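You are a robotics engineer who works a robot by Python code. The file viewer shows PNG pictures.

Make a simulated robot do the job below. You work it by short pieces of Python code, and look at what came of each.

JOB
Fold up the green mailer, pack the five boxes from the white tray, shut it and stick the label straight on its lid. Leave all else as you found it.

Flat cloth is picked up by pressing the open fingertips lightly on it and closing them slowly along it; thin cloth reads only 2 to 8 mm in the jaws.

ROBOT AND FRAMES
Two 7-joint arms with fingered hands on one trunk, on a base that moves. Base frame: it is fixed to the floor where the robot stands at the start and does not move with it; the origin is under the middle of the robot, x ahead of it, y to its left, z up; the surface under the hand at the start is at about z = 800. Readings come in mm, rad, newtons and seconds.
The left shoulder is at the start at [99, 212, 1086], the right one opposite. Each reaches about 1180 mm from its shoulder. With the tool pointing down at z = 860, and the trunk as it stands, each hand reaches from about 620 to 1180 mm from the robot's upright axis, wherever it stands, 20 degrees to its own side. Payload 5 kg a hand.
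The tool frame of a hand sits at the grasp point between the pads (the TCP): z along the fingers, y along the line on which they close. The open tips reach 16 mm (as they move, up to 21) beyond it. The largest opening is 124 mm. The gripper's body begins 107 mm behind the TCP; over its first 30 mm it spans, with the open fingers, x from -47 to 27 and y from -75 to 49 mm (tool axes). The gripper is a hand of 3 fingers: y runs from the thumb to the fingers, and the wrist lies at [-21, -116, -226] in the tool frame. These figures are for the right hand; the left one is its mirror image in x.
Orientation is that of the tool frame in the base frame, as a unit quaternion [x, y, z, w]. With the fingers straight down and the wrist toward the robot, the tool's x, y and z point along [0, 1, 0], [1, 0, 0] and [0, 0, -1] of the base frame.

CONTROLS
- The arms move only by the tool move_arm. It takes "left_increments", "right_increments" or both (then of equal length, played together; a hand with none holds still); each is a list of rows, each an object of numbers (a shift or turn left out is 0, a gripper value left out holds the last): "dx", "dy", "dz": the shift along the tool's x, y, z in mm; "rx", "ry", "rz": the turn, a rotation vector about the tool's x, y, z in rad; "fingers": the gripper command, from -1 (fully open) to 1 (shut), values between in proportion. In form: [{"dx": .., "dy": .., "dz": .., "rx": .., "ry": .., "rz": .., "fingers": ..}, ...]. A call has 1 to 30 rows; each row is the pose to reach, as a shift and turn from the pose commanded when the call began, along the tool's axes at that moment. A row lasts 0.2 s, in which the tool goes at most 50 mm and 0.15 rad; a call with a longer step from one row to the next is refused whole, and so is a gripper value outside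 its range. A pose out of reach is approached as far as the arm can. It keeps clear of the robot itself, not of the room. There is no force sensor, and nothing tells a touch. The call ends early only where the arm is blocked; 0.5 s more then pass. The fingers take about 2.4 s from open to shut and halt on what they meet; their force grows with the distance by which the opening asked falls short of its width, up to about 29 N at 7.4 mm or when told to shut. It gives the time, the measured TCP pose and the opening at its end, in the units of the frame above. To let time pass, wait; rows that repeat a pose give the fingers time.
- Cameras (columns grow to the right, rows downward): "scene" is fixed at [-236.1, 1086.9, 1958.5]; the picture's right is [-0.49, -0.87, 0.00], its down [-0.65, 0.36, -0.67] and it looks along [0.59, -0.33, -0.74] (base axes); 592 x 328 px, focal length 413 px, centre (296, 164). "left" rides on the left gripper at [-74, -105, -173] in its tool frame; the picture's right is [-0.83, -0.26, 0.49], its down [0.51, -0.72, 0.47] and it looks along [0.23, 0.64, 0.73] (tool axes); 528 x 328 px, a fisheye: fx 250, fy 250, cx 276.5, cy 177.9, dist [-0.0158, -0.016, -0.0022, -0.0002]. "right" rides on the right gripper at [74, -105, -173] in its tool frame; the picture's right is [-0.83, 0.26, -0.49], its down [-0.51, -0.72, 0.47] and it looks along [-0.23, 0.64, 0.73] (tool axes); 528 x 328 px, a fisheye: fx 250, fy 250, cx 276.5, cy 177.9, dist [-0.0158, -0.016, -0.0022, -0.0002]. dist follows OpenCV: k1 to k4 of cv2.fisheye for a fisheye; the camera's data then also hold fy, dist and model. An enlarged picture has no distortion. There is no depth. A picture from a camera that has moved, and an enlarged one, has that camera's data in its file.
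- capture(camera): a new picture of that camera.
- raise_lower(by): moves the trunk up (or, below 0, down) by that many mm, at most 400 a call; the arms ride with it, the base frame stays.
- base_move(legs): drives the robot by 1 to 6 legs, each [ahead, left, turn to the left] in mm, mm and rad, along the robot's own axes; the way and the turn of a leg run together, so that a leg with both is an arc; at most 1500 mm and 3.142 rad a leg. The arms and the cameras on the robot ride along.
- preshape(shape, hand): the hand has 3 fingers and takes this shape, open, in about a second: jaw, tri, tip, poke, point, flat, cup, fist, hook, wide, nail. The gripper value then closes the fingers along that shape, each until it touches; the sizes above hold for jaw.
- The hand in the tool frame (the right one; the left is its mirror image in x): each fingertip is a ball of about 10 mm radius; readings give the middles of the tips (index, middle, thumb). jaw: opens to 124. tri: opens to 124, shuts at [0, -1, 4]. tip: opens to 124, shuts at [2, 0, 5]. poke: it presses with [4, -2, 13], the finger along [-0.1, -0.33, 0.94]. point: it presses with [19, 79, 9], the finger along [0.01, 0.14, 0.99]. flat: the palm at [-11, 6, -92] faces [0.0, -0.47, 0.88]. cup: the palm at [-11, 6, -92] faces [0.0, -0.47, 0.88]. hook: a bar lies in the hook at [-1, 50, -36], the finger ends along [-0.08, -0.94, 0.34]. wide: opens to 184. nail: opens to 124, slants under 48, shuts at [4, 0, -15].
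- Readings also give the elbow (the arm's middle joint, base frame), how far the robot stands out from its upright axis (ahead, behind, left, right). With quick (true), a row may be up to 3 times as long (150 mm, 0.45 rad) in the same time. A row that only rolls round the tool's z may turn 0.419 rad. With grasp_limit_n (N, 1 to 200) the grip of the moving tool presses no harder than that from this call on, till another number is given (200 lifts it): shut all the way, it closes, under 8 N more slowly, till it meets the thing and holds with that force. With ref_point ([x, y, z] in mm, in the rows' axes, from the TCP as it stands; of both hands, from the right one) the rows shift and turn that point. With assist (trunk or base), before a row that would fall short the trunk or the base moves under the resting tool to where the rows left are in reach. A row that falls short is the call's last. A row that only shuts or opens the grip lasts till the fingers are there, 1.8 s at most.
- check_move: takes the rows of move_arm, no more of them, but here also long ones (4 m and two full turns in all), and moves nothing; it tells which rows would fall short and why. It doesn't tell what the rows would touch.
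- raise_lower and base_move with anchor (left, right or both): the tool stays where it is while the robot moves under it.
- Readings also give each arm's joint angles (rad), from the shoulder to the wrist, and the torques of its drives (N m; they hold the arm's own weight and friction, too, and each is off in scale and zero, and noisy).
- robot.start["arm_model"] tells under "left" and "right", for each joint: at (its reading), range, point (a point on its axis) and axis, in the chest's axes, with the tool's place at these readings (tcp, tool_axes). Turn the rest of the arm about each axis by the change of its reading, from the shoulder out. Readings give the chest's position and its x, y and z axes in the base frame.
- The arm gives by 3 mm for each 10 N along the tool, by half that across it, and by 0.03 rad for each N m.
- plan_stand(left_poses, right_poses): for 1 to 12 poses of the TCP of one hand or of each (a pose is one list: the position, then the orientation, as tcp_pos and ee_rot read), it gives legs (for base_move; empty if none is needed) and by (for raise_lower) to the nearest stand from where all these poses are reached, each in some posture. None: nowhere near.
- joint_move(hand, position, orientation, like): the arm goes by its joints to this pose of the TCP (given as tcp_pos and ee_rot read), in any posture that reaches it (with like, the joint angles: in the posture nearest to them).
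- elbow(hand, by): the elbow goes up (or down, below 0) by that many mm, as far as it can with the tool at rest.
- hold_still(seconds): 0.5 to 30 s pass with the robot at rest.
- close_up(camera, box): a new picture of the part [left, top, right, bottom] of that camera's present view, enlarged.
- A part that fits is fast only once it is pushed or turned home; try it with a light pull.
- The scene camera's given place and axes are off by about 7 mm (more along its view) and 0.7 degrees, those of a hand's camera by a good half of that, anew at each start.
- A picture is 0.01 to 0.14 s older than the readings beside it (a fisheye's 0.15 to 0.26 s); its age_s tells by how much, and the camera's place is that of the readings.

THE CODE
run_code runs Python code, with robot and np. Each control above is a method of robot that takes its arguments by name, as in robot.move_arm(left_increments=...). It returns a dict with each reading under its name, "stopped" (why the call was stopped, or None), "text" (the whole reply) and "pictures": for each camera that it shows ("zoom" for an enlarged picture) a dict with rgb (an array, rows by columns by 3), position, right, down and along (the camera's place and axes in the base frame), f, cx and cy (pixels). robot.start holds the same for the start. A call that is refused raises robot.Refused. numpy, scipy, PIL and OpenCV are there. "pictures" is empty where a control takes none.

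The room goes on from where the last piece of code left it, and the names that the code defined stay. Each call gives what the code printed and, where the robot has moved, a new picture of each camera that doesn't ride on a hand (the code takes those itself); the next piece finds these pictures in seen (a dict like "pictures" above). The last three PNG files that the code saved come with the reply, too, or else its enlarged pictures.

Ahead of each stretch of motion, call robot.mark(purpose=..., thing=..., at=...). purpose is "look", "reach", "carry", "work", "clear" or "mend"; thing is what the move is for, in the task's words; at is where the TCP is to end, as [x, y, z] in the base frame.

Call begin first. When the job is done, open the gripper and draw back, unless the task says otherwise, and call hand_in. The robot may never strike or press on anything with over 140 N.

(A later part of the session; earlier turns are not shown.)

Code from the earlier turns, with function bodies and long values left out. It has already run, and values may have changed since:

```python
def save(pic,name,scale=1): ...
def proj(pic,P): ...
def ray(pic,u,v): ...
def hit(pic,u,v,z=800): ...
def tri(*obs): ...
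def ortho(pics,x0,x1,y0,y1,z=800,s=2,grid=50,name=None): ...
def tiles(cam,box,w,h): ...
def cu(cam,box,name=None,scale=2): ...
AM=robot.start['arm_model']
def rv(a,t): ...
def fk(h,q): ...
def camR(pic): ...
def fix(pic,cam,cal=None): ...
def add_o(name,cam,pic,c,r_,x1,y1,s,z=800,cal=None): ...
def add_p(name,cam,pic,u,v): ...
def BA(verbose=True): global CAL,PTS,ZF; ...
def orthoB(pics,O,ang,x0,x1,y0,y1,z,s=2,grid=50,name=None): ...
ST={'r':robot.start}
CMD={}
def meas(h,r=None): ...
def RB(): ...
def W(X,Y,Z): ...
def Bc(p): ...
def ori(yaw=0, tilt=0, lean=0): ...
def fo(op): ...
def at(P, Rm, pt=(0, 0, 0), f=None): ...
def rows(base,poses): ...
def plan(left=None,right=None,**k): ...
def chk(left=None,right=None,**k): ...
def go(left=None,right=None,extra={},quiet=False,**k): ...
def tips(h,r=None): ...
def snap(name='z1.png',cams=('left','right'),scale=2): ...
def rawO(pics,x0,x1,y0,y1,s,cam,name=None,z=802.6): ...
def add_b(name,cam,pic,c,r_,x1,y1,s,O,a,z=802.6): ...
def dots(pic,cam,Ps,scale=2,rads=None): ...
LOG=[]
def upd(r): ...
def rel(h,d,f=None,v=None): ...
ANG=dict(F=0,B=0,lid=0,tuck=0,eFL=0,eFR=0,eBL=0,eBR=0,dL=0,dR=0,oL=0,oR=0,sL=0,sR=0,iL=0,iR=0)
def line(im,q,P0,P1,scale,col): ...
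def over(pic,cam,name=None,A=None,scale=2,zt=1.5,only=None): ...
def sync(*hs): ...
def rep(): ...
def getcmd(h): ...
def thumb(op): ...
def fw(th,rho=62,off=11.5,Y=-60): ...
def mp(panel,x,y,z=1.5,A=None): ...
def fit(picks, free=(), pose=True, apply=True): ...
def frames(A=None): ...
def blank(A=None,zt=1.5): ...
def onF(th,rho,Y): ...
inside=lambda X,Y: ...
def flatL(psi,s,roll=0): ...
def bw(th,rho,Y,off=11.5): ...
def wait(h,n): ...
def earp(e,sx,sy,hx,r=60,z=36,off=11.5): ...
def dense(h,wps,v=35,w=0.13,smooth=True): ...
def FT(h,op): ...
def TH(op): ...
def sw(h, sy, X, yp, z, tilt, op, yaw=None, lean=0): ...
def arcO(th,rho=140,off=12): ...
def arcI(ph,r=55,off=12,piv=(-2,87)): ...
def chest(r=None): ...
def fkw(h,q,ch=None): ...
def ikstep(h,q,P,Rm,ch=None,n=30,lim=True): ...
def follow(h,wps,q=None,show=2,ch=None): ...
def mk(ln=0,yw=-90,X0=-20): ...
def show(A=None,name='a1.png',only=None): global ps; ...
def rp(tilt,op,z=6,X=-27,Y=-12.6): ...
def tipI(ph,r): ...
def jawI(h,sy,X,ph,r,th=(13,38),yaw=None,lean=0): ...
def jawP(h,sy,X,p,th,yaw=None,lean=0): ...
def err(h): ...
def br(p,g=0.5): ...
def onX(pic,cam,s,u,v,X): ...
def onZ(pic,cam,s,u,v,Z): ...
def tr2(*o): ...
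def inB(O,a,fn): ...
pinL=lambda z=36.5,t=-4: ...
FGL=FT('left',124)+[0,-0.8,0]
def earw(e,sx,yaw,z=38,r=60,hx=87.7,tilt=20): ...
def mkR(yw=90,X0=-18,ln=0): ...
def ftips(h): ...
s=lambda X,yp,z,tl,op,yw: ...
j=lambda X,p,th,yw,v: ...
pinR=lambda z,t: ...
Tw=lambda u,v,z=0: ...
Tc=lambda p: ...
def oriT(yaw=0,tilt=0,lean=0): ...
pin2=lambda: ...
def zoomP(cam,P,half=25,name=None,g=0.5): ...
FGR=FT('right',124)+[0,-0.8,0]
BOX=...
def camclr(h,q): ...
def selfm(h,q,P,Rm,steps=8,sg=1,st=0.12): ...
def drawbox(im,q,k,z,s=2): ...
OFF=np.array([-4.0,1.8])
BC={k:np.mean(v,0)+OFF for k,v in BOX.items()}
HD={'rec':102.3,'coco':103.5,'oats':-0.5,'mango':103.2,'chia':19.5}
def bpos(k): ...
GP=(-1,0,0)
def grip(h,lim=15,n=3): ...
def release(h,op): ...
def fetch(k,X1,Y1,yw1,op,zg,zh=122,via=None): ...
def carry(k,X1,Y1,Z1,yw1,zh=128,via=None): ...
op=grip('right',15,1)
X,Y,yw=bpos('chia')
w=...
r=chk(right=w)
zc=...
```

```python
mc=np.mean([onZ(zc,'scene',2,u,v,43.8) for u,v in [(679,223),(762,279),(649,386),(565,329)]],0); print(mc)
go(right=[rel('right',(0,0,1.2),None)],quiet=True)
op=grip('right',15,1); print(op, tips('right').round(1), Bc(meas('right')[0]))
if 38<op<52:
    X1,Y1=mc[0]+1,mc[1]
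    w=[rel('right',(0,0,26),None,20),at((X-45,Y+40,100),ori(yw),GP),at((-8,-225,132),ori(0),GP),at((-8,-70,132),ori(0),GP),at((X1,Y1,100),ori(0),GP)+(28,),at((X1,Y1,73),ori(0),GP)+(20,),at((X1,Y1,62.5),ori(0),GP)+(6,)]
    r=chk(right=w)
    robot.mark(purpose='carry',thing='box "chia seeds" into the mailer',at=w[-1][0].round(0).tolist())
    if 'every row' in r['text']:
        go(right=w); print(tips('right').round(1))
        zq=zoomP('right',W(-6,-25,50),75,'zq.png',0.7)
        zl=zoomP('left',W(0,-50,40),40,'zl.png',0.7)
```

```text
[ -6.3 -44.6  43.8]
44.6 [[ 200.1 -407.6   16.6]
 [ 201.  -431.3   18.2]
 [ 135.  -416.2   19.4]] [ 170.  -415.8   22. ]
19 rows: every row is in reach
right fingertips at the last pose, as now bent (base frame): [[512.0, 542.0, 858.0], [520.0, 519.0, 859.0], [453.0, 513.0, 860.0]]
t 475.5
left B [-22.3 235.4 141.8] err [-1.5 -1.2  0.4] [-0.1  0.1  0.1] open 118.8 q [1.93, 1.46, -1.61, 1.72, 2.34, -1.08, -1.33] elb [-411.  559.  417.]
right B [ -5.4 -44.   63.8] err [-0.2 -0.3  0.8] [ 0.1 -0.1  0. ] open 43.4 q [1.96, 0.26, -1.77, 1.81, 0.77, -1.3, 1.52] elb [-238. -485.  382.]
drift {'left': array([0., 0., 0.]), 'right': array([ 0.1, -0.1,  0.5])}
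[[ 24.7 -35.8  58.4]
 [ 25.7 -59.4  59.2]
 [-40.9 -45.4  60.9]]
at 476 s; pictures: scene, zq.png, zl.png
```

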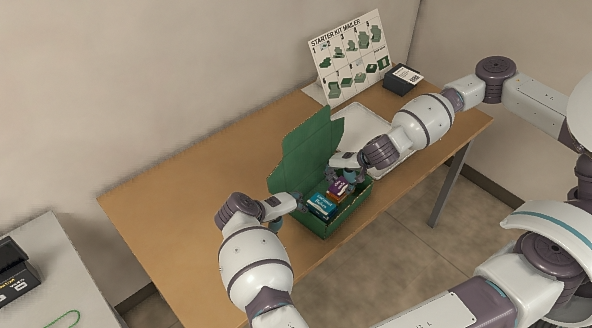

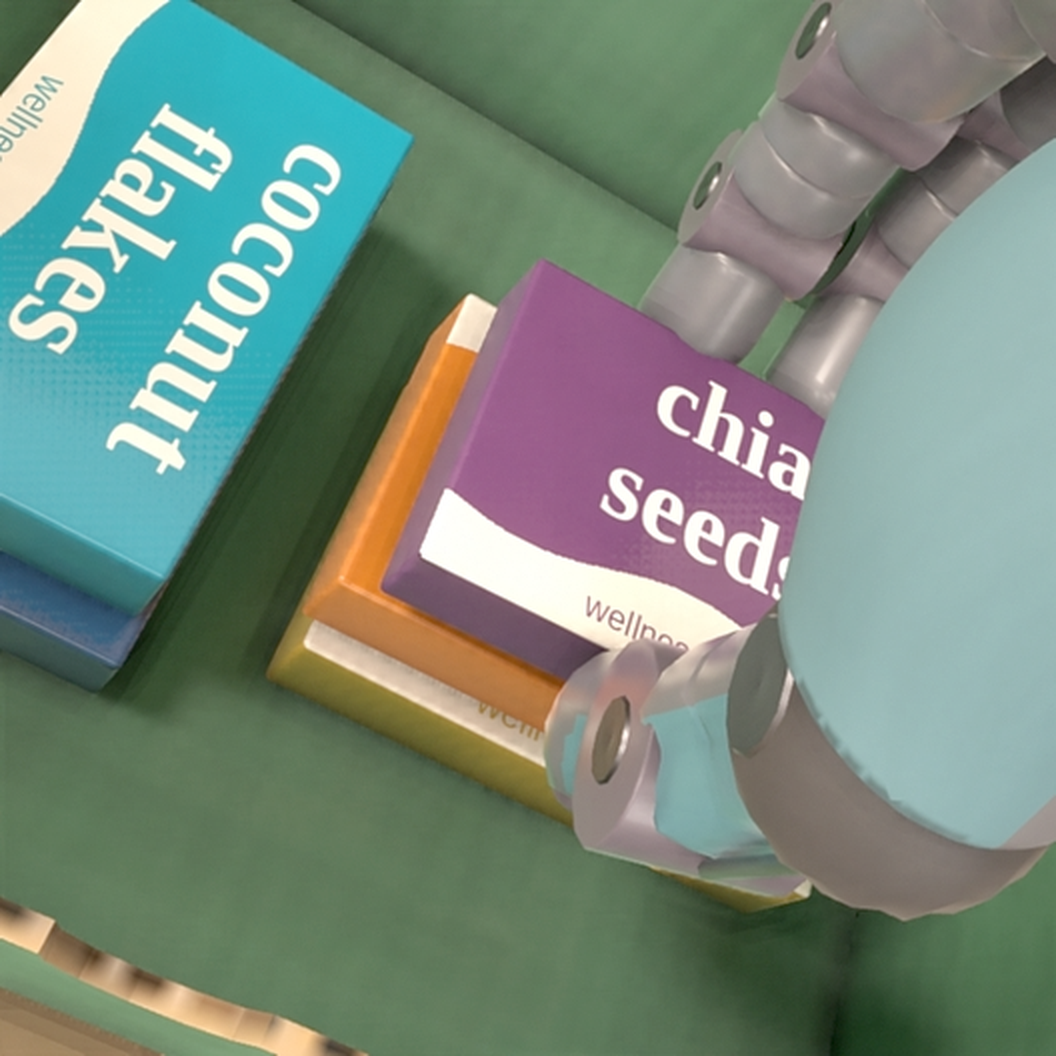

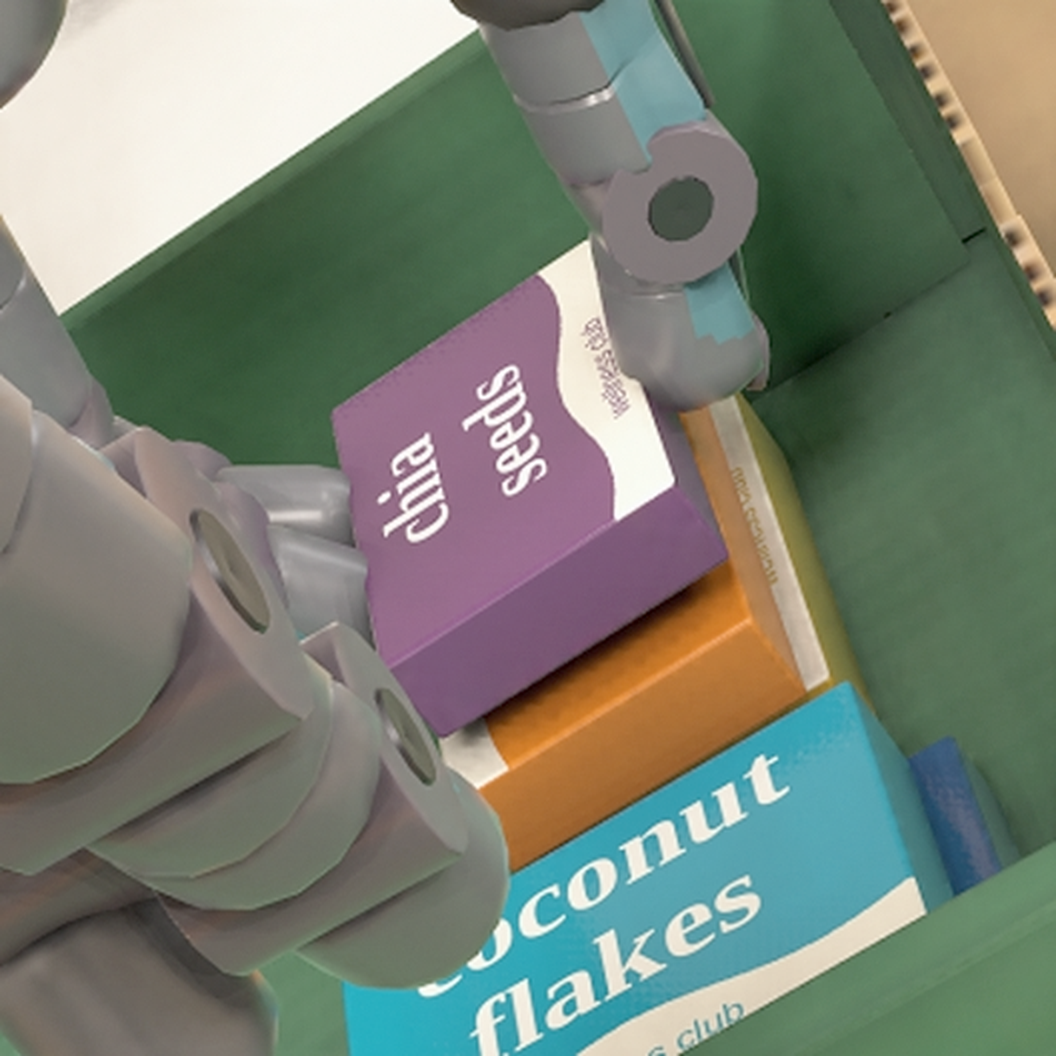

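```python
def flapP(h,th,ext=52,hh=66,off=11.5,yaw=0,pitch=20,A=None,f=None):
    # fingertip-midpoint pose against the outer face of the dust flap at fold angle th
    s=1 if h=='left' else -1; k='dL' if s>0 else 'dR'
    T=frames({**(A or {}),k:th})[k]
    P=(T@np.array([166+hh,s*(118+ext),1.5-off,1]))[:3]
    return at(P,ori(s*yaw,0,-s*(90-pitch)),FGL if s>0 else FGR,f)
def fpos(w,h='left'): return Bc(w[0]+w[1]@(FGL if h=='left' else FGR)).round(0)
print(fpos(flapP('left',0)),fpos(flapP('left',90)),fpos(flapP('left',157)))
Rs=ori(0,0,-70)
wa=[at((30,225,160),ori(-45,0,-35),FGL,-1),at((112,228,152),ori(-6,0,-66),FGL,-1),flapP('left',0,ext=56,off=24)+(22,)]
arc=[flapP('left',t,yaw=y)+(12,) for t,y in [(0,0),(15,0),(30,0),(50,0),(70,0),(90,2),(110,5),(130,9),(145,12),(157,14)]]
chk(left=wa+arc); q=follow('left',wa+arc,show=3)
for x in arc[::3]: print(fpos(x), Bc(x[0]+x[1]@TH(124)).round(0), camclr('left',q))
```

```text
[105. 170. 147.] [ 42. 130. 154.] [ 63.  75. 152.]
32 rows: every row is in reach
left fingertips at the last pose, as now bent (base frame): [[514.0, 655.0, 964.0], [510.0, 661.0, 941.0], [391.0, 581.0, 956.0]]
1 [ 1.9  1.5 -1.6  1.7  2.4 -1.1 -1.2] 0.0 elb [-412.  560.  419.]
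4 [ 1.9  1.5 -1.6  1.6  2.4 -1.1 -0.9] 0.0 elb [-417.  562.  420.]
7 [ 1.9  1.5 -1.6  1.6  2.4 -1.1 -0.6] 0.0 elb [-421.  564.  420.]
10 [ 1.9  1.5 -1.7  1.6  2.6 -0.9 -0.5] 0.0 elb [-438.  570.  417.]
13 [ 1.7  1.5 -1.6  1.6  2.9 -0.7 -0.5] 0.102 elb [-440.  570.  409.]
16 [ 0.6  1.4 -0.4  1.7  2.9 -0.5 -0.3] 0.0 elb [-454.  568.  350.]
19 [ 0.3  1.4 -0.2  1.8  2.9 -0.4 -0.3] 0.0 elb [-474.  573.  344.]
22 [-0.   1.4  0.1  1.9  2.9 -0.3 -0.3] 0.0 elb [-498.  579.  350.]
25 [-0.1  1.4  0.2  2.   2.9 -0.2 -0.3] 0.0 elb [-503.  581.  351.]
28 [ 0.1  1.4 -0.   2.1  2.9 -0.  -0.3] 0.0 elb [-491.  578.  349.]
31 [ 0.5  1.4 -0.4  2.2  2.9  0.2 -0.3] 0.0 elb [-464.  569.  341.]
32 [ 0.7  1.4 -0.6  2.2  2.9  0.3 -0.3] 0.0 elb [-452.  565.  338.]
[105. 170. 147.] [-38. 170. 151.] (-55, 94)
[ 62. 160. 152.] [-82. 160. 155.] (-55, 94)
[ 41. 111. 154.] [-102.   98.  157.] (-55, 94)
[ 63.  75. 152.] [-76.  40. 155.] (-55, 94)
at 476 s; pictures: scene
```

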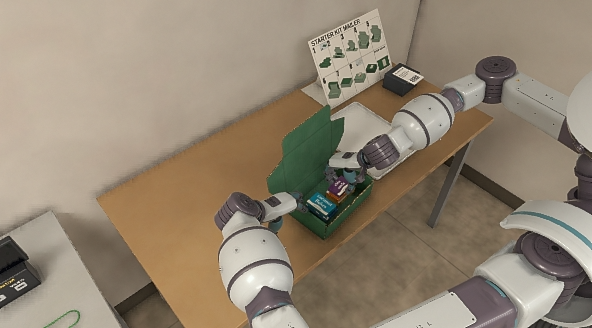

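```python
qL=np.array(ST['r']['left_joint angles']); print('shoulder',Bc(fkw('left',qL)[2][1]).round(0),'elb',Bc(fkw('left',qL)[2][3]).round(0)); print(AM['left']['range'])
def sols(h,P,Rm,n=60,seed=0):
    rg=np.array(AM[h]['range']); rs=np.random.RandomState(seed); out=[]
    for i in range(n):
        q,e=ikstep(h,rs.uniform(rg[:,0],rg[:,1])*0.9,P,Rm,n=60)
        if e<1e-3:
            m=np.min(np.minimum(q-rg[:,0],rg[:,1]-q)); out.append((Bc(fkw(h,q)[2][3]).round(0),q,m))
    out.sort(key=lambda x:(np.sign(x[1][5]),x[0][2])); return out
for th,yw_ in ((0,0),(157,14)):
    P,Rm,_=flapP('left',th,yaw=yw_)
    print(th)
    for e,q,m in sols('left',P,Rm,50):
        if m>0.1 and q[1]<1.57: print(e,np.round(q,2).tolist(),round(m,2))
```

```text
shoulder [-594.  116.  431.] elb [-411.  560.  418.]
[[-1.15192, 2.96706], [-0.40143, 2.56563], [-2.56563, 2.56563], [0.03491, 2.51327], [-2.86234, 2.86234], [-2.00713, 2.00713], [-3.00197, 3.00197]]
0
[-424.  214.   -7.] [0.74, 0.23, 0.67, 1.82, 1.25, -1.57, 0.4] 0.44
[-373.  128.    5.] [0.9, 0.07, 0.84, 1.82, 1.07, -1.79, 0.31] 0.22
[-343.   86.   23.] [0.99, -0.01, 0.94, 1.82, 0.96, -1.9, 0.24] 0.11
[-342.   86.   23.] [1.0, -0.01, 0.94, 1.82, 0.95, -1.9, 0.23] 0.11
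[-482.  346.   25.] [0.56, 0.51, 0.45, 1.82, 1.49, -1.22, 0.48] 0.69
[-495.  391.   50.] [0.5, 0.62, 0.38, 1.82, 1.58, -1.09, 0.48] 0.69
[-505.  442.   90.] [0.44, 0.76, 0.29, 1.82, 1.7, -0.93, 0.47] 0.69
[-507.  455.  103.] [0.42, 0.8, 0.27, 1.82, 1.74, -0.89, 0.46] 0.69
[-472.  568.  325.] [0.39, 1.37, -0.21, 1.82, 2.72, -0.38, -0.18] 0.14
[-470.  568.  328.] [0.4, 1.38, -0.22, 1.82, 2.75, -0.38, -0.2] 0.12
[-458.  282.    2.] [0.64, 0.37, 0.55, 1.82, -1.76, 1.39, -2.69] 0.31
[-459.  287.    3.] [0.64, 0.38, 0.54, 1.82, -1.76, 1.38, -2.69] 0.31
[-369.  122.    7.] [0.91, 0.05, 0.85, 1.82, -2.09, 1.81, -2.84] 0.16
[-483.  349.   27.] [0.55, 0.52, 0.44, 1.82, -1.64, 1.21, -2.66] 0.34
[-504.  429.   79.] [0.45, 0.72, 0.31, 1.82, -1.47, 0.97, -2.67] 0.33
[-462.  571.  351.] [0.49, 1.43, -0.36, 1.82, -0.21, 0.36, 2.79] 0.21
[-446.  571.  386.] [0.99, 1.5, -0.93, 1.82, 0.11, 0.35, 2.52] 0.48
[-446.  571.  388.] [1.03, 1.5, -0.98, 1.82, 0.12, 0.35, 2.51] 0.49
[-439.  570.  403.] [1.61, 1.51, -1.59, 1.82, 0.26, 0.36, 2.4] 0.61
[-436.  569.  409.] [1.87, 1.51, -1.86, 1.82, 0.31, 0.37, 2.35] 0.65
[-433.  568.  414.] [2.04, 1.51, -2.04, 1.82, 0.35, 0.37, 2.32] 0.52
[-428.  567.  424.] [2.33, 1.49, -2.35, 1.82, 0.43, 0.38, 2.25] 0.22
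[-427.  566.  425.] [2.36, 1.49, -2.39, 1.82, 0.45, 0.38, 2.24] 0.18
[-128.  109.  547.] [2.36, 0.14, 2.39, 1.82, 2.11, 1.82, 1.8] 0.18
157
[-498.   82.  -38.] [0.63, -0.07, 0.59, 2.18, 0.89, -1.43, 0.57] 0.33
[-549.  286.  -16.] [0.43, 0.35, 0.33, 2.18, 1.01, -1.01, 0.87] 0.34
[-458.   -8.  -12.] [0.77, -0.25, 0.75, 2.18, 0.8, -1.61, 0.41] 0.16
[-551.  302.   -9.] [0.42, 0.39, 0.31, 2.18, 1.02, -0.98, 0.9] 0.34
[-553.  334.    6.] [0.39, 0.46, 0.27, 2.18, 1.02, -0.91, 0.95] 0.34
[-553.  342.   10.] [0.39, 0.48, 0.26, 2.18, 1.02, -0.89, 0.97] 0.34
[-552.  404.   50.] [0.34, 0.64, 0.18, 2.18, 1.01, -0.74, 1.09] 0.34
[-544.  455.   95.] [0.31, 0.79, 0.11, 2.18, 0.97, -0.61, 1.24] 0.34
[-513.  527.  196.] [0.3, 1.07, -0.05, 2.18, 0.73, -0.37, 1.66] 0.34
[-456.  565.  330.] [0.58, 1.39, -0.52, 2.18, -0.21, -0.27, 2.8] 0.2
[-413.  560.  410.] [2.02, 1.46, -2.07, 2.18, -0.71, -0.37, -2.85] 0.15
[-410.  559.  416.] [2.12, 1.45, -2.18, 2.18, -0.73, -0.38, -2.82] 0.18
[-533.  194.  -39.] [0.51, 0.15, 0.44, 2.18, -2.17, 1.2, -2.41] 0.34
[-541.  233.  -31.] [0.47, 0.24, 0.39, 2.18, -2.15, 1.12, -2.35] 0.34
[-474.   24.  -24.] [0.72, -0.18, 0.68, 2.18, -2.31, 1.54, -2.67] 0.22
[-552.  317.   -3.] [0.4, 0.42, 0.29, 2.18, -2.12, 0.95, -2.22] 0.34
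[-553.  369.   25.] [0.37, 0.55, 0.23, 2.18, -2.12, 0.83, -2.12] 0.34
[-432.  565.  376.] [1.19, 1.47, -1.2, 2.18, 2.6, 0.31, 0.06] 0.26
[-428.  564.  384.] [1.37, 1.47, -1.39, 2.18, 2.56, 0.32, 0.12] 0.3
at 476 s; pictures: none, as the robot has not moved
```

```python
P0,R0_,_=at((95,245,155),ori(0,0,-70),FGL)
def pick_elb(h,P,Rm,z,sg6=-1,n=80):
    c=[(abs(e[2]-z),q,e) for e,q,m in sols(h,P,Rm,n) if m>0.15 and np.sign(q[5])==sg6 and q[1]<1.57 and abs(e[1])>250]
    c.sort(key=lambda x:x[0]); q=c[0][1]
    for i in range(40):
        p,Rc,pts,ax=fkw(h,q); d=z-Bc(pts[3])[2]
        if abs(d)<3: break
        J=np.vstack([np.cross(ax,p-pts).T/300,ax.T]); nn=np.linalg.svd(J)[2][-1]
        g=(fkw(h,q+1e-3*nn)[2][3][2]-pts[3][2])/1e-3
        q,e=ikstep(h,q+nn*np.clip(d/g,-0.1,0.1),P,Rm)
    return q
qa=pick_elb('left',P0,R0_,170); print(qa.round(2))
for s in np.linspace(0,1,7):
    p,Rm,pts,ax=fkw('left',qL+(qa-qL)*s); print(Bc(p+Rm@FGL).round(0),Bc(p+Rm@TH(124)).round(0),'wr',Bc(pts[5]).round(0),'el',Bc(pts[3]).round(0))
old=CMD['left']; CMD['left']=(P0,R0_)
wa=[at((117,215,150),ori(0,0,-70),FGL,-1),flapP('left',0,ext=56,off=24)+(22,)]
wide=[at((-10,200,140),ori(5,0,-70)),at((0,170,50),ori(0,0,-68)),at((0,80,35),ori(0,0,-68))]
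q=follow('left',wa+arc+wide,q=qa,show=3)
CMD['left']=old
```

```text
[ 0.3  1.   0.3  1.7  2.  -0.8  0.3]
[-15. 168. 150.] [-25. 309. 126.] wr [ -8. 393. 343.] el [-411.  560.  418.]
[ 11. 111. 161.] [-20. 248. 132.] wr [ 11. 346. 342.] el [-382.  545.  391.]
[ 33.  64. 171.] [-24. 191. 135.] wr [ 19. 315. 328.] el [-368.  531.  349.]
[ 55.  44. 180.] [-31. 152. 139.] wr [ 16. 310. 306.] el [-374.  521.  296.]
[ 77.  64. 182.] [-37. 143. 146.] wr [ -0. 334. 277.] el [-403.  515.  243.]
[ 95. 131. 174.] [-40. 173. 153.] wr [-34. 388. 245.] el [-457.  513.  198.]
[ 95. 245. 155.] [-49. 245. 159.] wr [-92. 467. 217.] el [-530.  514.  170.]
1 [ 0.4  1.   0.2  1.7  2.  -0.8  0.3] 0.0 elb [-506.  509.  169.]
4 [ 0.4  1.   0.1  1.8  1.9 -0.7  0.4] 0.0 elb [-505.  509.  170.]
7 [ 0.2  1.   0.2  1.9  1.9 -0.7  0.4] 0.0 elb [-535.  518.  175.]
10 [ 0.2  1.   0.2  2.   1.9 -0.6  0.5] 0.0 elb [-552.  524.  182.]
13 [ 0.1  1.1  0.2  2.1  1.7 -0.4  0.7] 0.0 elb [-549.  540.  211.]
16 [ 0.2  1.1  0.1  2.2  1.1 -0.4  1.2] 0.0 elb [-536.  531.  196.]
19 [ 0.3  1.   0.1  2.1  1.  -0.5  1.3] 0.0 elb [-533.  505.  157.]
22 [ 0.1  1.   0.3  1.9  1.9 -0.5  0.4] 0.0 elb [-571.  533.  195.]
25 [ 0.2  0.9  0.1  1.8  2.  -0.6  0.2] 0.0 elb [-548.  496.  141.]
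28 [ 0.4  0.9 -0.1  1.9  1.8 -0.5  0.3] 0.0 elb [-516.  484.  132.]
at 476 s; pictures: none, as the robot has not moved
```

```python
robot.mark(purpose='reach',thing='left dust flap of the mailer\'s lid',at=wa[-1][0].round(0).tolist())
r=upd(robot.elbow(hand='left',by=-210)); print(r['stopped']); rep()
wa=[at((30,228,160),ori(-45,0,-35),FGL,-1),at((112,228,152),ori(-6,0,-66),FGL,-1),flapP('left',0,ext=56,off=24)+(22,)]
chk(left=wa+arc); q=follow('left',wa+arc,show=3)
```

```text
None
t 479.3
left B [-22.1 235.5 141.9] err [-1.4 -1.1  0.5] [-0.4 -0.  -0. ] open 118.8 q [0.73, 1.08, -0.0, 1.72, 1.86, -1.51, -1.07] elb [-417.  507.  223.]
right B [ -5.3 -44.2  64. ] err [-0.1 -0.2  1.1] [ 0.1 -0.1  0. ] open 43.7 q [1.96, 0.26, -1.77, 1.81, 0.76, -1.29, 1.53] elb [-244. -482.  377.]
drift {'left': array([0., 0., 0.]), 'right': array([ 0. , -0.3, -0.1])}
32 rows: every row is in reach
left fingertips at the last pose, as now bent (base frame): [[514.0, 655.0, 964.0], [510.0, 661.0, 941.0], [391.0, 581.0, 956.0]]
1 [ 0.7  1.1 -0.   1.7  1.9 -1.5 -1. ] 0.0 elb [-418.  511.  228.]
4 [ 0.7  1.1 -0.   1.6  1.9 -1.5 -0.7] 0.0 elb [-422.  521.  245.]
7 [ 0.7  1.2 -0.   1.6  2.  -1.4 -0.3] 0.0 elb [-429.  530.  259.]
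10 [ 0.5  1.1  0.1  1.6  2.  -1.3 -0.1] 0.0 elb [-457.  529.  234.]
13 [ 0.5  1.   0.2  1.6  2.1 -1.   0.1] 0.0 elb [-478.  516.  197.]
16 [ 0.4  1.   0.1  1.7  2.  -0.8  0.3] 0.0 elb [-492.  504.  171.]
19 [ 0.3  1.   0.2  1.8  1.9 -0.7  0.4] 0.0 elb [-517.  509.  171.]
22 [ 0.2  1.   0.2  1.9  1.9 -0.7  0.4] 0.0 elb [-545.  517.  176.]
25 [ 0.1  1.   0.2  2.   1.8 -0.5  0.5] 0.0 elb [-555.  526.  188.]
28 [ 0.1  1.1  0.1  2.1  1.5 -0.3  0.9] 0.0 elb [-541.  545.  228.]
31 [ 0.3  0.9  0.1  2.2  1.  -0.5  1.3] 0.0 elb [-539.  503.  156.]
32 [ 0.3  0.9  0.1  2.2  0.9 -0.5  1.3] 0.0 elb [-536.  483.  131.]
at 479 s; pictures: scene
```

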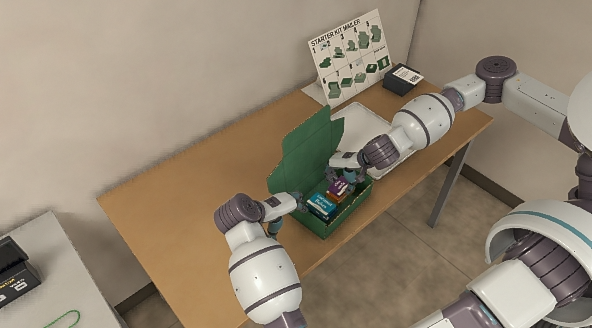

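```python
p=Bc(CMD['right'][0]+CMD['right'][1]@np.array(GP,float))
wr=[at((p[0]-3,p[1],p[2]-12),ori(0,-2),GP,1)]
go(left=wa,right=wr,extra={'grasp_limit_n':25}); print(tips('left').round(1),tips('right').round(1))
ps=snap()
zc=zoomP('scene',W(30,40,120),50,None,0.8)
over(zc,'scene','o2.png',only=['base','F','B','lid','oL','oR','dR','dL','tuck'])
```

```text
t 483.8
left B [ 45.5 176.8 151.6] err [-0.9  0.1  0.4] [-0.2  0.1  0.1] open 118.8 q [0.4, 0.97, 0.13, 1.78, 1.94, -0.72, 0.37] elb [-498.  500.  162.]
right B [ -7.6 -43.8  56.8] err [1.  0.3 5.9] [ 0.2 -0.5  0.3] open 40.8 q [1.95, 0.25, -1.77, 1.8, 0.79, -1.28, 1.51] elb [-246. -480.  375.]
drift {'left': array([-0.1, -0.2,  0.2]), 'right': array([-0.4, -0.1,  0.1])}
[[117.1 170.5 158.2]
 [116.4 177.2 135.3]
 [-26.4 175.  151.4]] [[ 21.  -34.1  50.9]
 [ 22.4 -59.8  51. ]
 [-42.5 -43.6  53.9]]
at 484 s; pictures: scene, z1.png, o2.png
```

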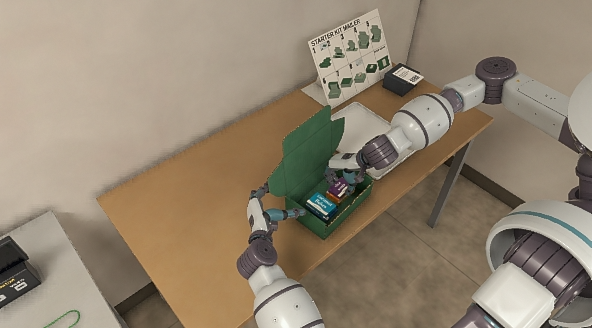

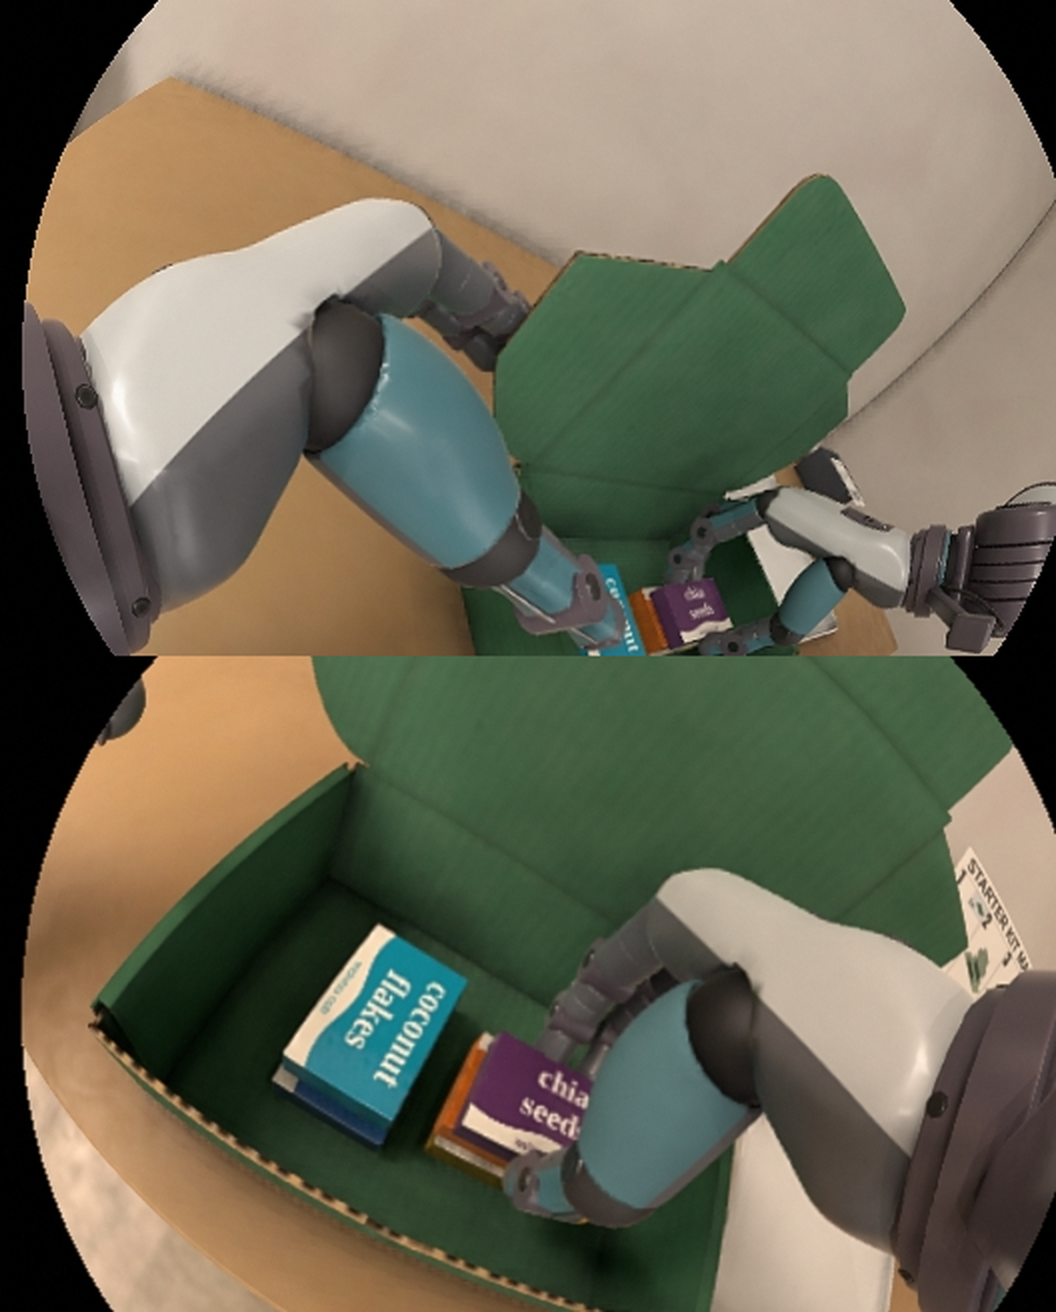

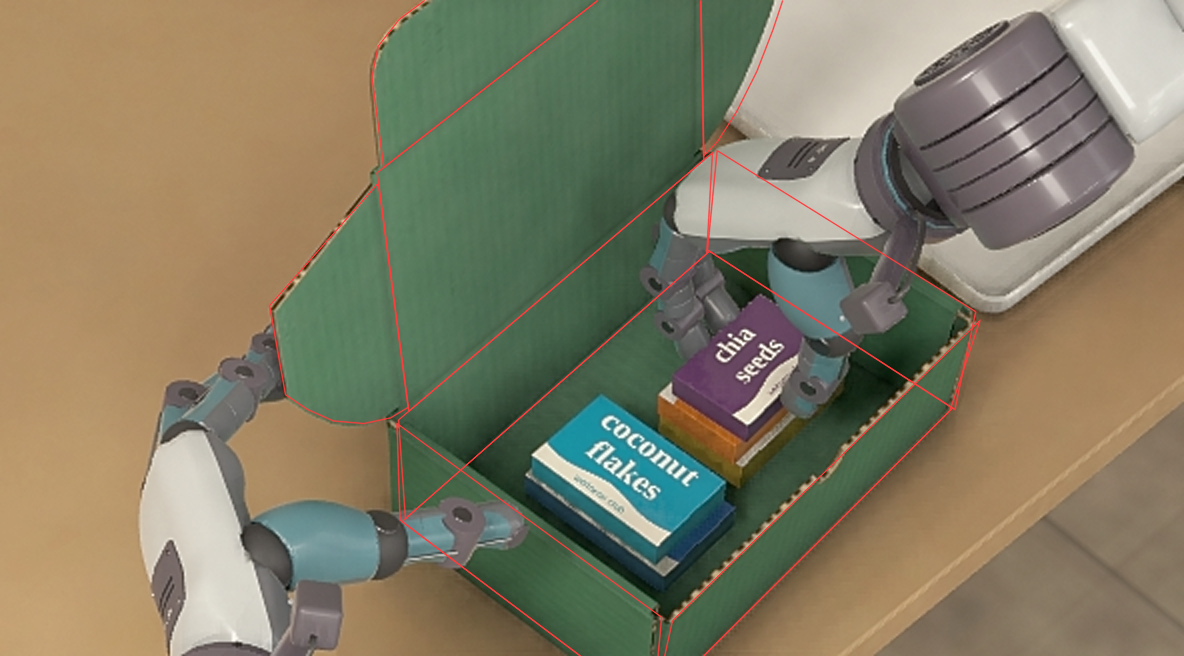

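```python
robot.mark(purpose='work',thing='fold the lid\'s left dust flap in',at=arc[-1][0].round(0).tolist())
go(left=[flapP('left',0,ext=53,off=13)+(5,)],right=[rel('right',(-1.5,0,-7),1)],quiet=True)
go(left=[flapP('left',t,ext=52)+(9,) for t in (12,24,36)]); print(tips('left').round(1),tips('right').round(1))
L=robot.capture(camera='left')['pictures']['left']
over(L,'left','o1.png',A={'dL':36},only=['lid','dL','tuck','B'])
zc=zoomP('scene',W(30,40,120),50,None,0.8)
over(zc,'scene','o2.png',A={'dL':36},only=['base','F','B','lid','oL','oR','dR','dL','tuck'])
```

```text
t 486.4
left B [ -0.2 170.7 155.4] err [-1.7  1.1 -0.3] [-0.2  0.2  0. ] open 118.0 q [0.24, 0.98, 0.23, 1.89, 1.93, -0.67, 0.4] elb [-538.  515.  173.]
right B [ -8.8 -43.5  56.3] err [ 1.1  0.3 12.4] [ 0.1 -0.8  0.3] open 41.4 q [1.95, 0.25, -1.77, 1.8, 0.78, -1.28, 1.52] elb [-243. -480.  376.]
drift {'left': array([ 0. , -0.1,  0.1]), 'right': array([ 0.2,  0.3, -0.1])}
[[ 69.6 164.2 161.6]
 [ 70.6 171.2 139.1]
 [-72.1 168.8 155.3]] [[ 19.9 -33.8  50.5]
 [ 21.3 -59.4  51.8]
 [-43.8 -44.   54.2]]
at 487 s; pictures: scene, o1.png, o2.png
```

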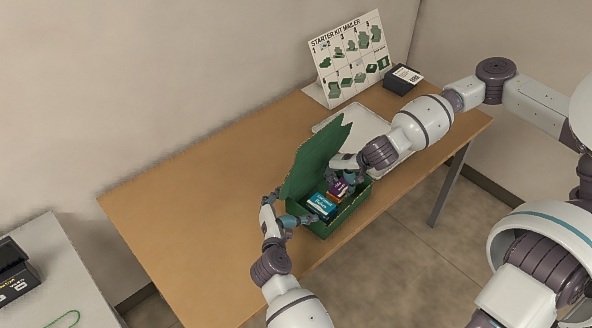

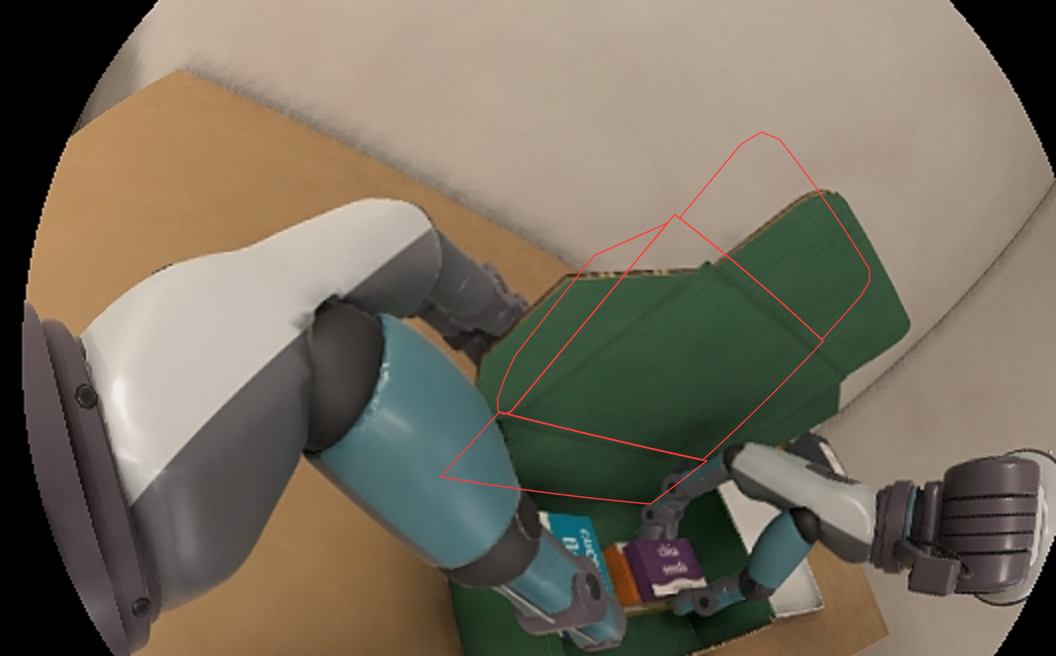

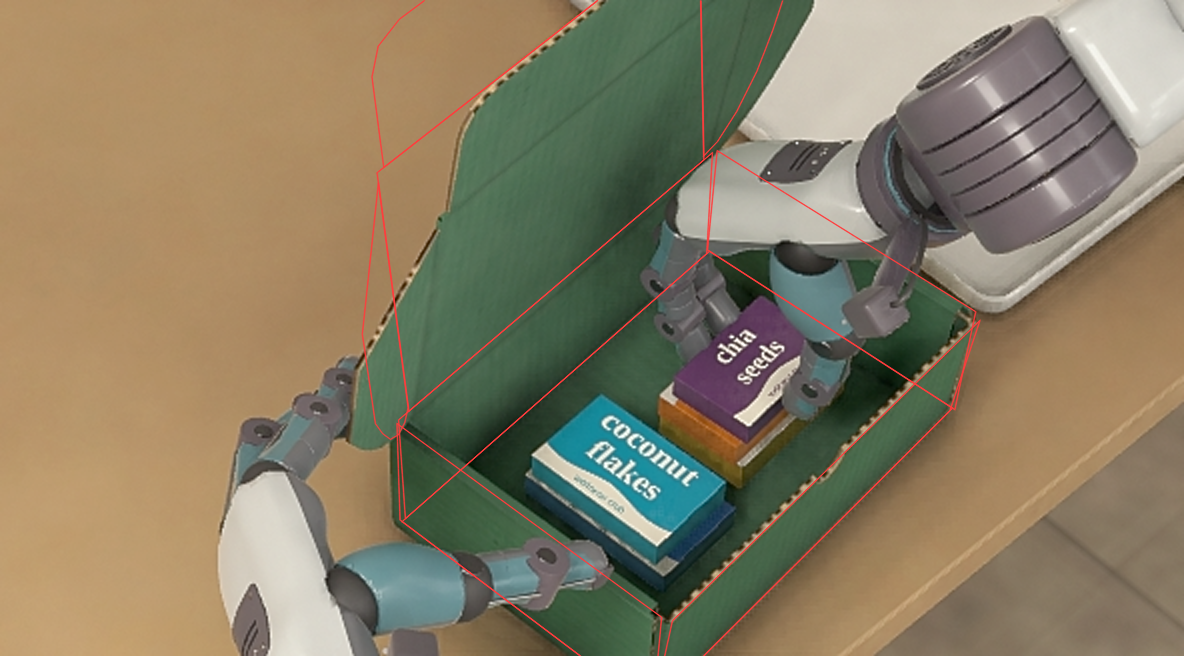

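```python
zl=zoomP('left',W(60,100,200),110,'zl.png',0.7)
zc=zoomP('scene',W(50,40,180),55,'zc.png',0.8)
Rr=robot.capture(camera='right')['pictures']['right']; save(br(Rr,0.7),'r.png',2)
```

```text
at 487 s; pictures: zl.png, zc.png, r.png
```

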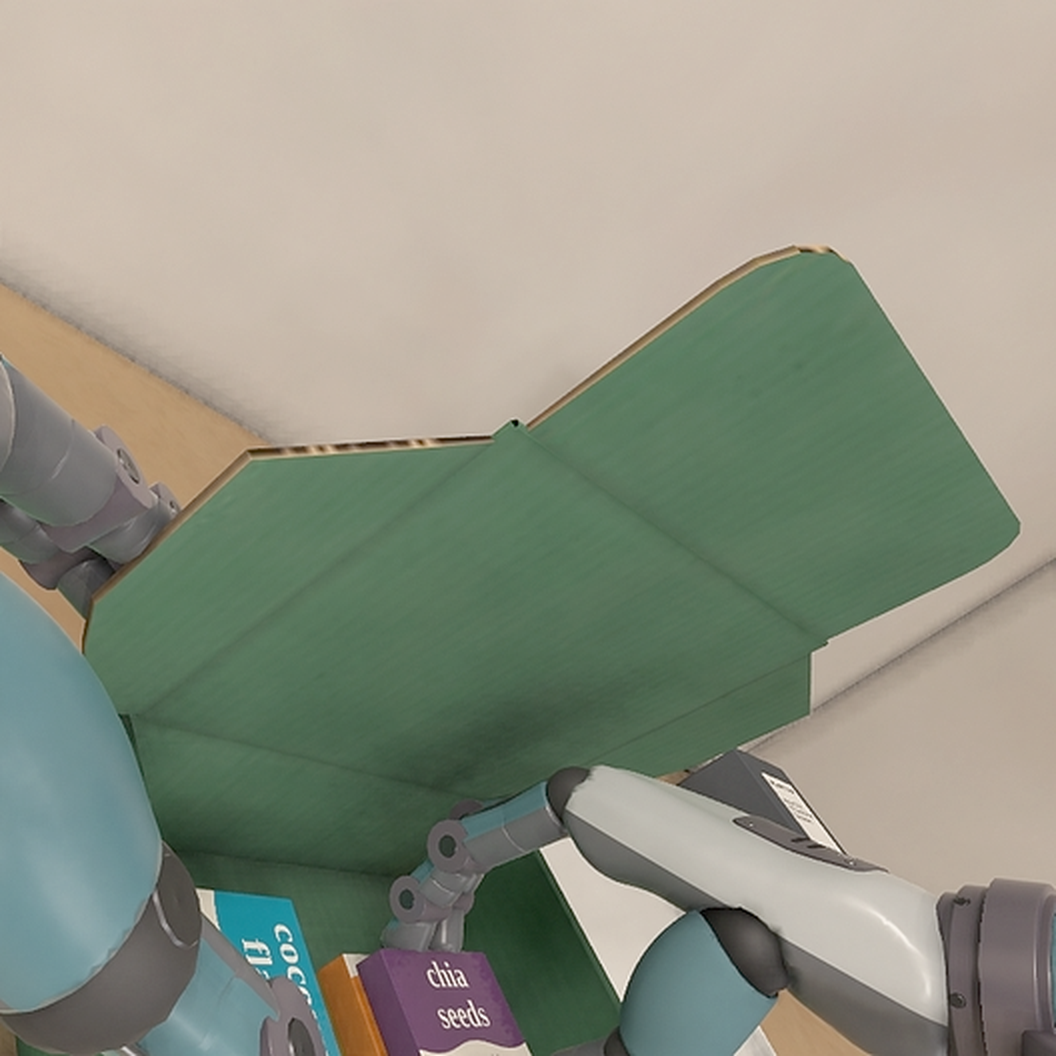

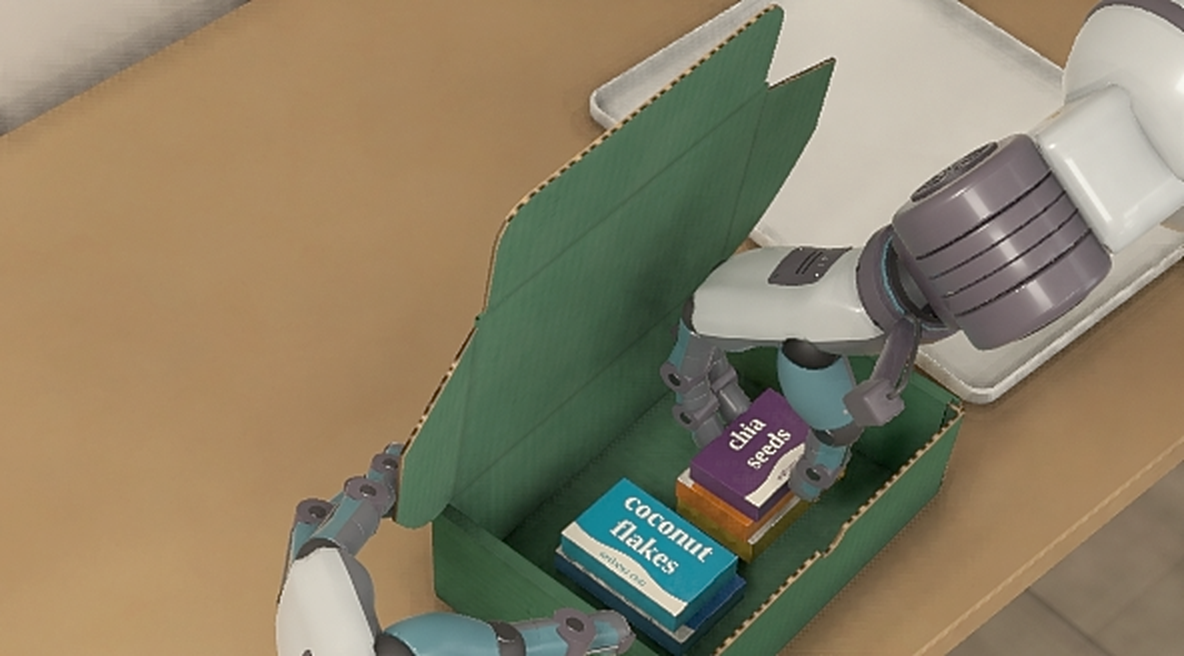

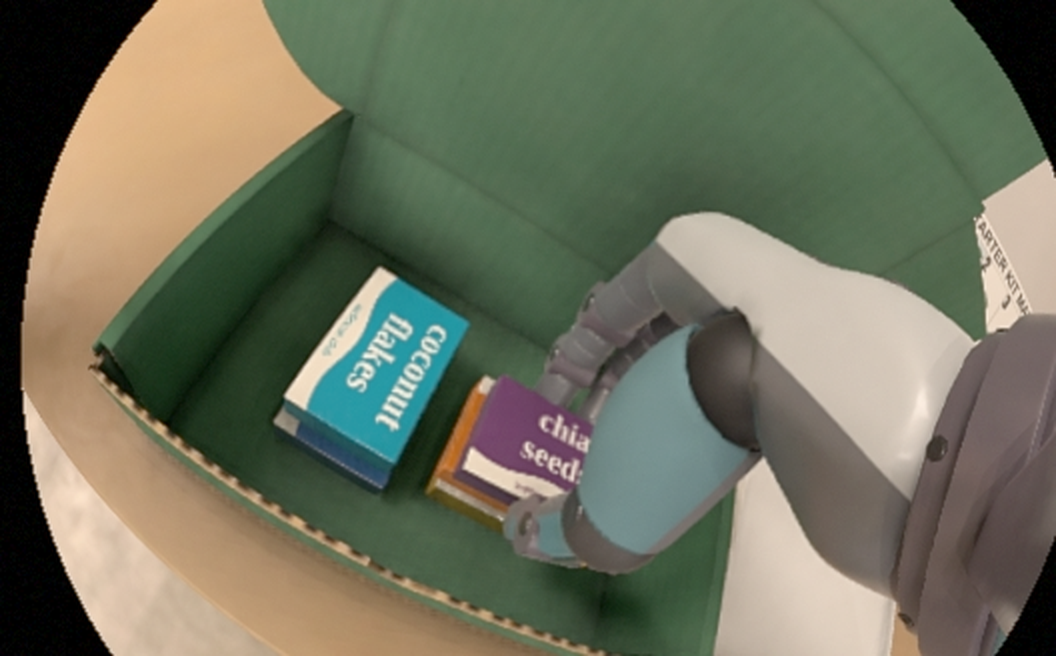

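```python
pk=[(zl,'left',2,247,455,'dL',298,190,1.5),(zl,'left',2,93,600,'dL',237.5,190,1.5),(zl,'left',2,515,424,'lid',330.5,118,1.5),(zl,'left',2,828,643,'lid',330.5,-118,3),(zl,'left',2,809,713,'dR',298,-190,3),(zl,'left',2,132,714,'lid',166,118,3),
(zc,'scene',2,479,317,'lid',330.5,118,1.5),(zc,'scene',2,768,84,'lid',330.5,-118,1.5),(zc,'scene',2,834,60,'dR',298,-190,1.5),(zc,'scene',2,402,456,'dL',298,190,1.5),(zc,'scene',2,437,599,'base',86,129,0),(zc,'scene',2,962,408,'F',-165.5,-125.5,1.5),
(Rr,'right',2,93,368,'F',-165.5,125.5,1.5),(Rr,'right',2,353,115,'B',166,122,3),(Rr,'right',2,983,205,'lid',330.5,-118,3)]
ANG['lid']=12; ANG['dL']=15
fit(pk,free=('B','lid','dL','dR'))
T=frames(); print([ (np.linalg.inv(T['dL'])@np.r_[t,1])[:3].round(1)-[166,118,1.5] for t in tips('left')[:2]])
print(ST['r']['left_joint torques'],LOG[-3]['left_joint torques'])
```

```text
shift [1.5 2.6 0.5] {'B': 91.2, 'lid': 6.7, 'dL': 15.3, 'dR': 1.4} res [1.8 1.6 2.5 2.6 1.8 1.5 2.8 0.3 1.6 3.5 1.3 1.1 1.6 2.6 3.8]
pose [477.1 570.5 800. ] 19.585618166948848
[array([79.7, 42.1, -9.2]), array([57.2, 49.4, -9.1])]
[15.78, 28.17, 15.93, 10.46, 1.09, 0.55, -0.53] [19.42, 28.84, 15.99, 9.34, 0.75, 0.97, -0.47]
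at 487 s; pictures: none, as the robot has not moved
```

```python
arc=[flapP('left',t,ext=e,hh=68,off=10.7,A={'B':91,'lid':l})+(10,) for t,e,l in [(28,47,10),(45,48,10),(62,50,7),(80,52,2),(92,53,-1),(102,54,-3)]]
print([fpos(x).tolist() for x in arc])
r=chk(left=arc)
if 'every row' in r['text']:
    go(left=arc); print(tips('left').round(1),tips('right').round(1))
    zl=zoomP('left',W(60,100,200),110,'zl.png',0.7)
    zc=zoomP('scene',W(50,40,180),55,'zc.png',0.8)
    Rr=robot.capture(camera='right')['pictures']['right']; save(br(Rr,0.7),'r.png',2)
```

```text
[[58.0, 165.0, 147.0], [44.0, 160.0, 145.0], [35.0, 151.0, 145.0], [30.0, 138.0, 148.0], [30.0, 127.0, 151.0], [30.0, 117.0, 153.0]]
8 rows: every row is in reach
left fingertips at the last pose, as now bent (base frame): [[469.0, 689.0, 965.0], [466.0, 695.0, 942.0], [331.0, 644.0, 957.0]]
t 489.5
left B [-39.7 122.  158. ] err [0.6 1.8 0.4] [-0.2  0.1  0.5] open 117.7 q [0.14, 1.01, 0.23, 2.05, 1.81, -0.53, 0.55] elb [-557.  528.  186.]
right B [ -9.5 -46.6  55. ] err [ 2.3 -0.4 11.1] [ 0.2 -0.7  0.3] open 41.6 q [1.95, 0.26, -1.77, 1.8, 0.78, -1.28, 1.52] elb [-249. -481.  376.]
drift {'left': array([ 0.5,  0.1, -0.1]), 'right': array([0., 0., 0.])}
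[[  29.1  115.7  165. ]
 [  32.1  123.1  142.5]
 [-111.6  119.6  157.7]] [[ 19.2 -37.2  49.2]
 [ 20.5 -62.8  50.5]
 [-44.5 -46.8  53. ]]
at 490 s; pictures: scene, zl.png, zc.png, r.png
```

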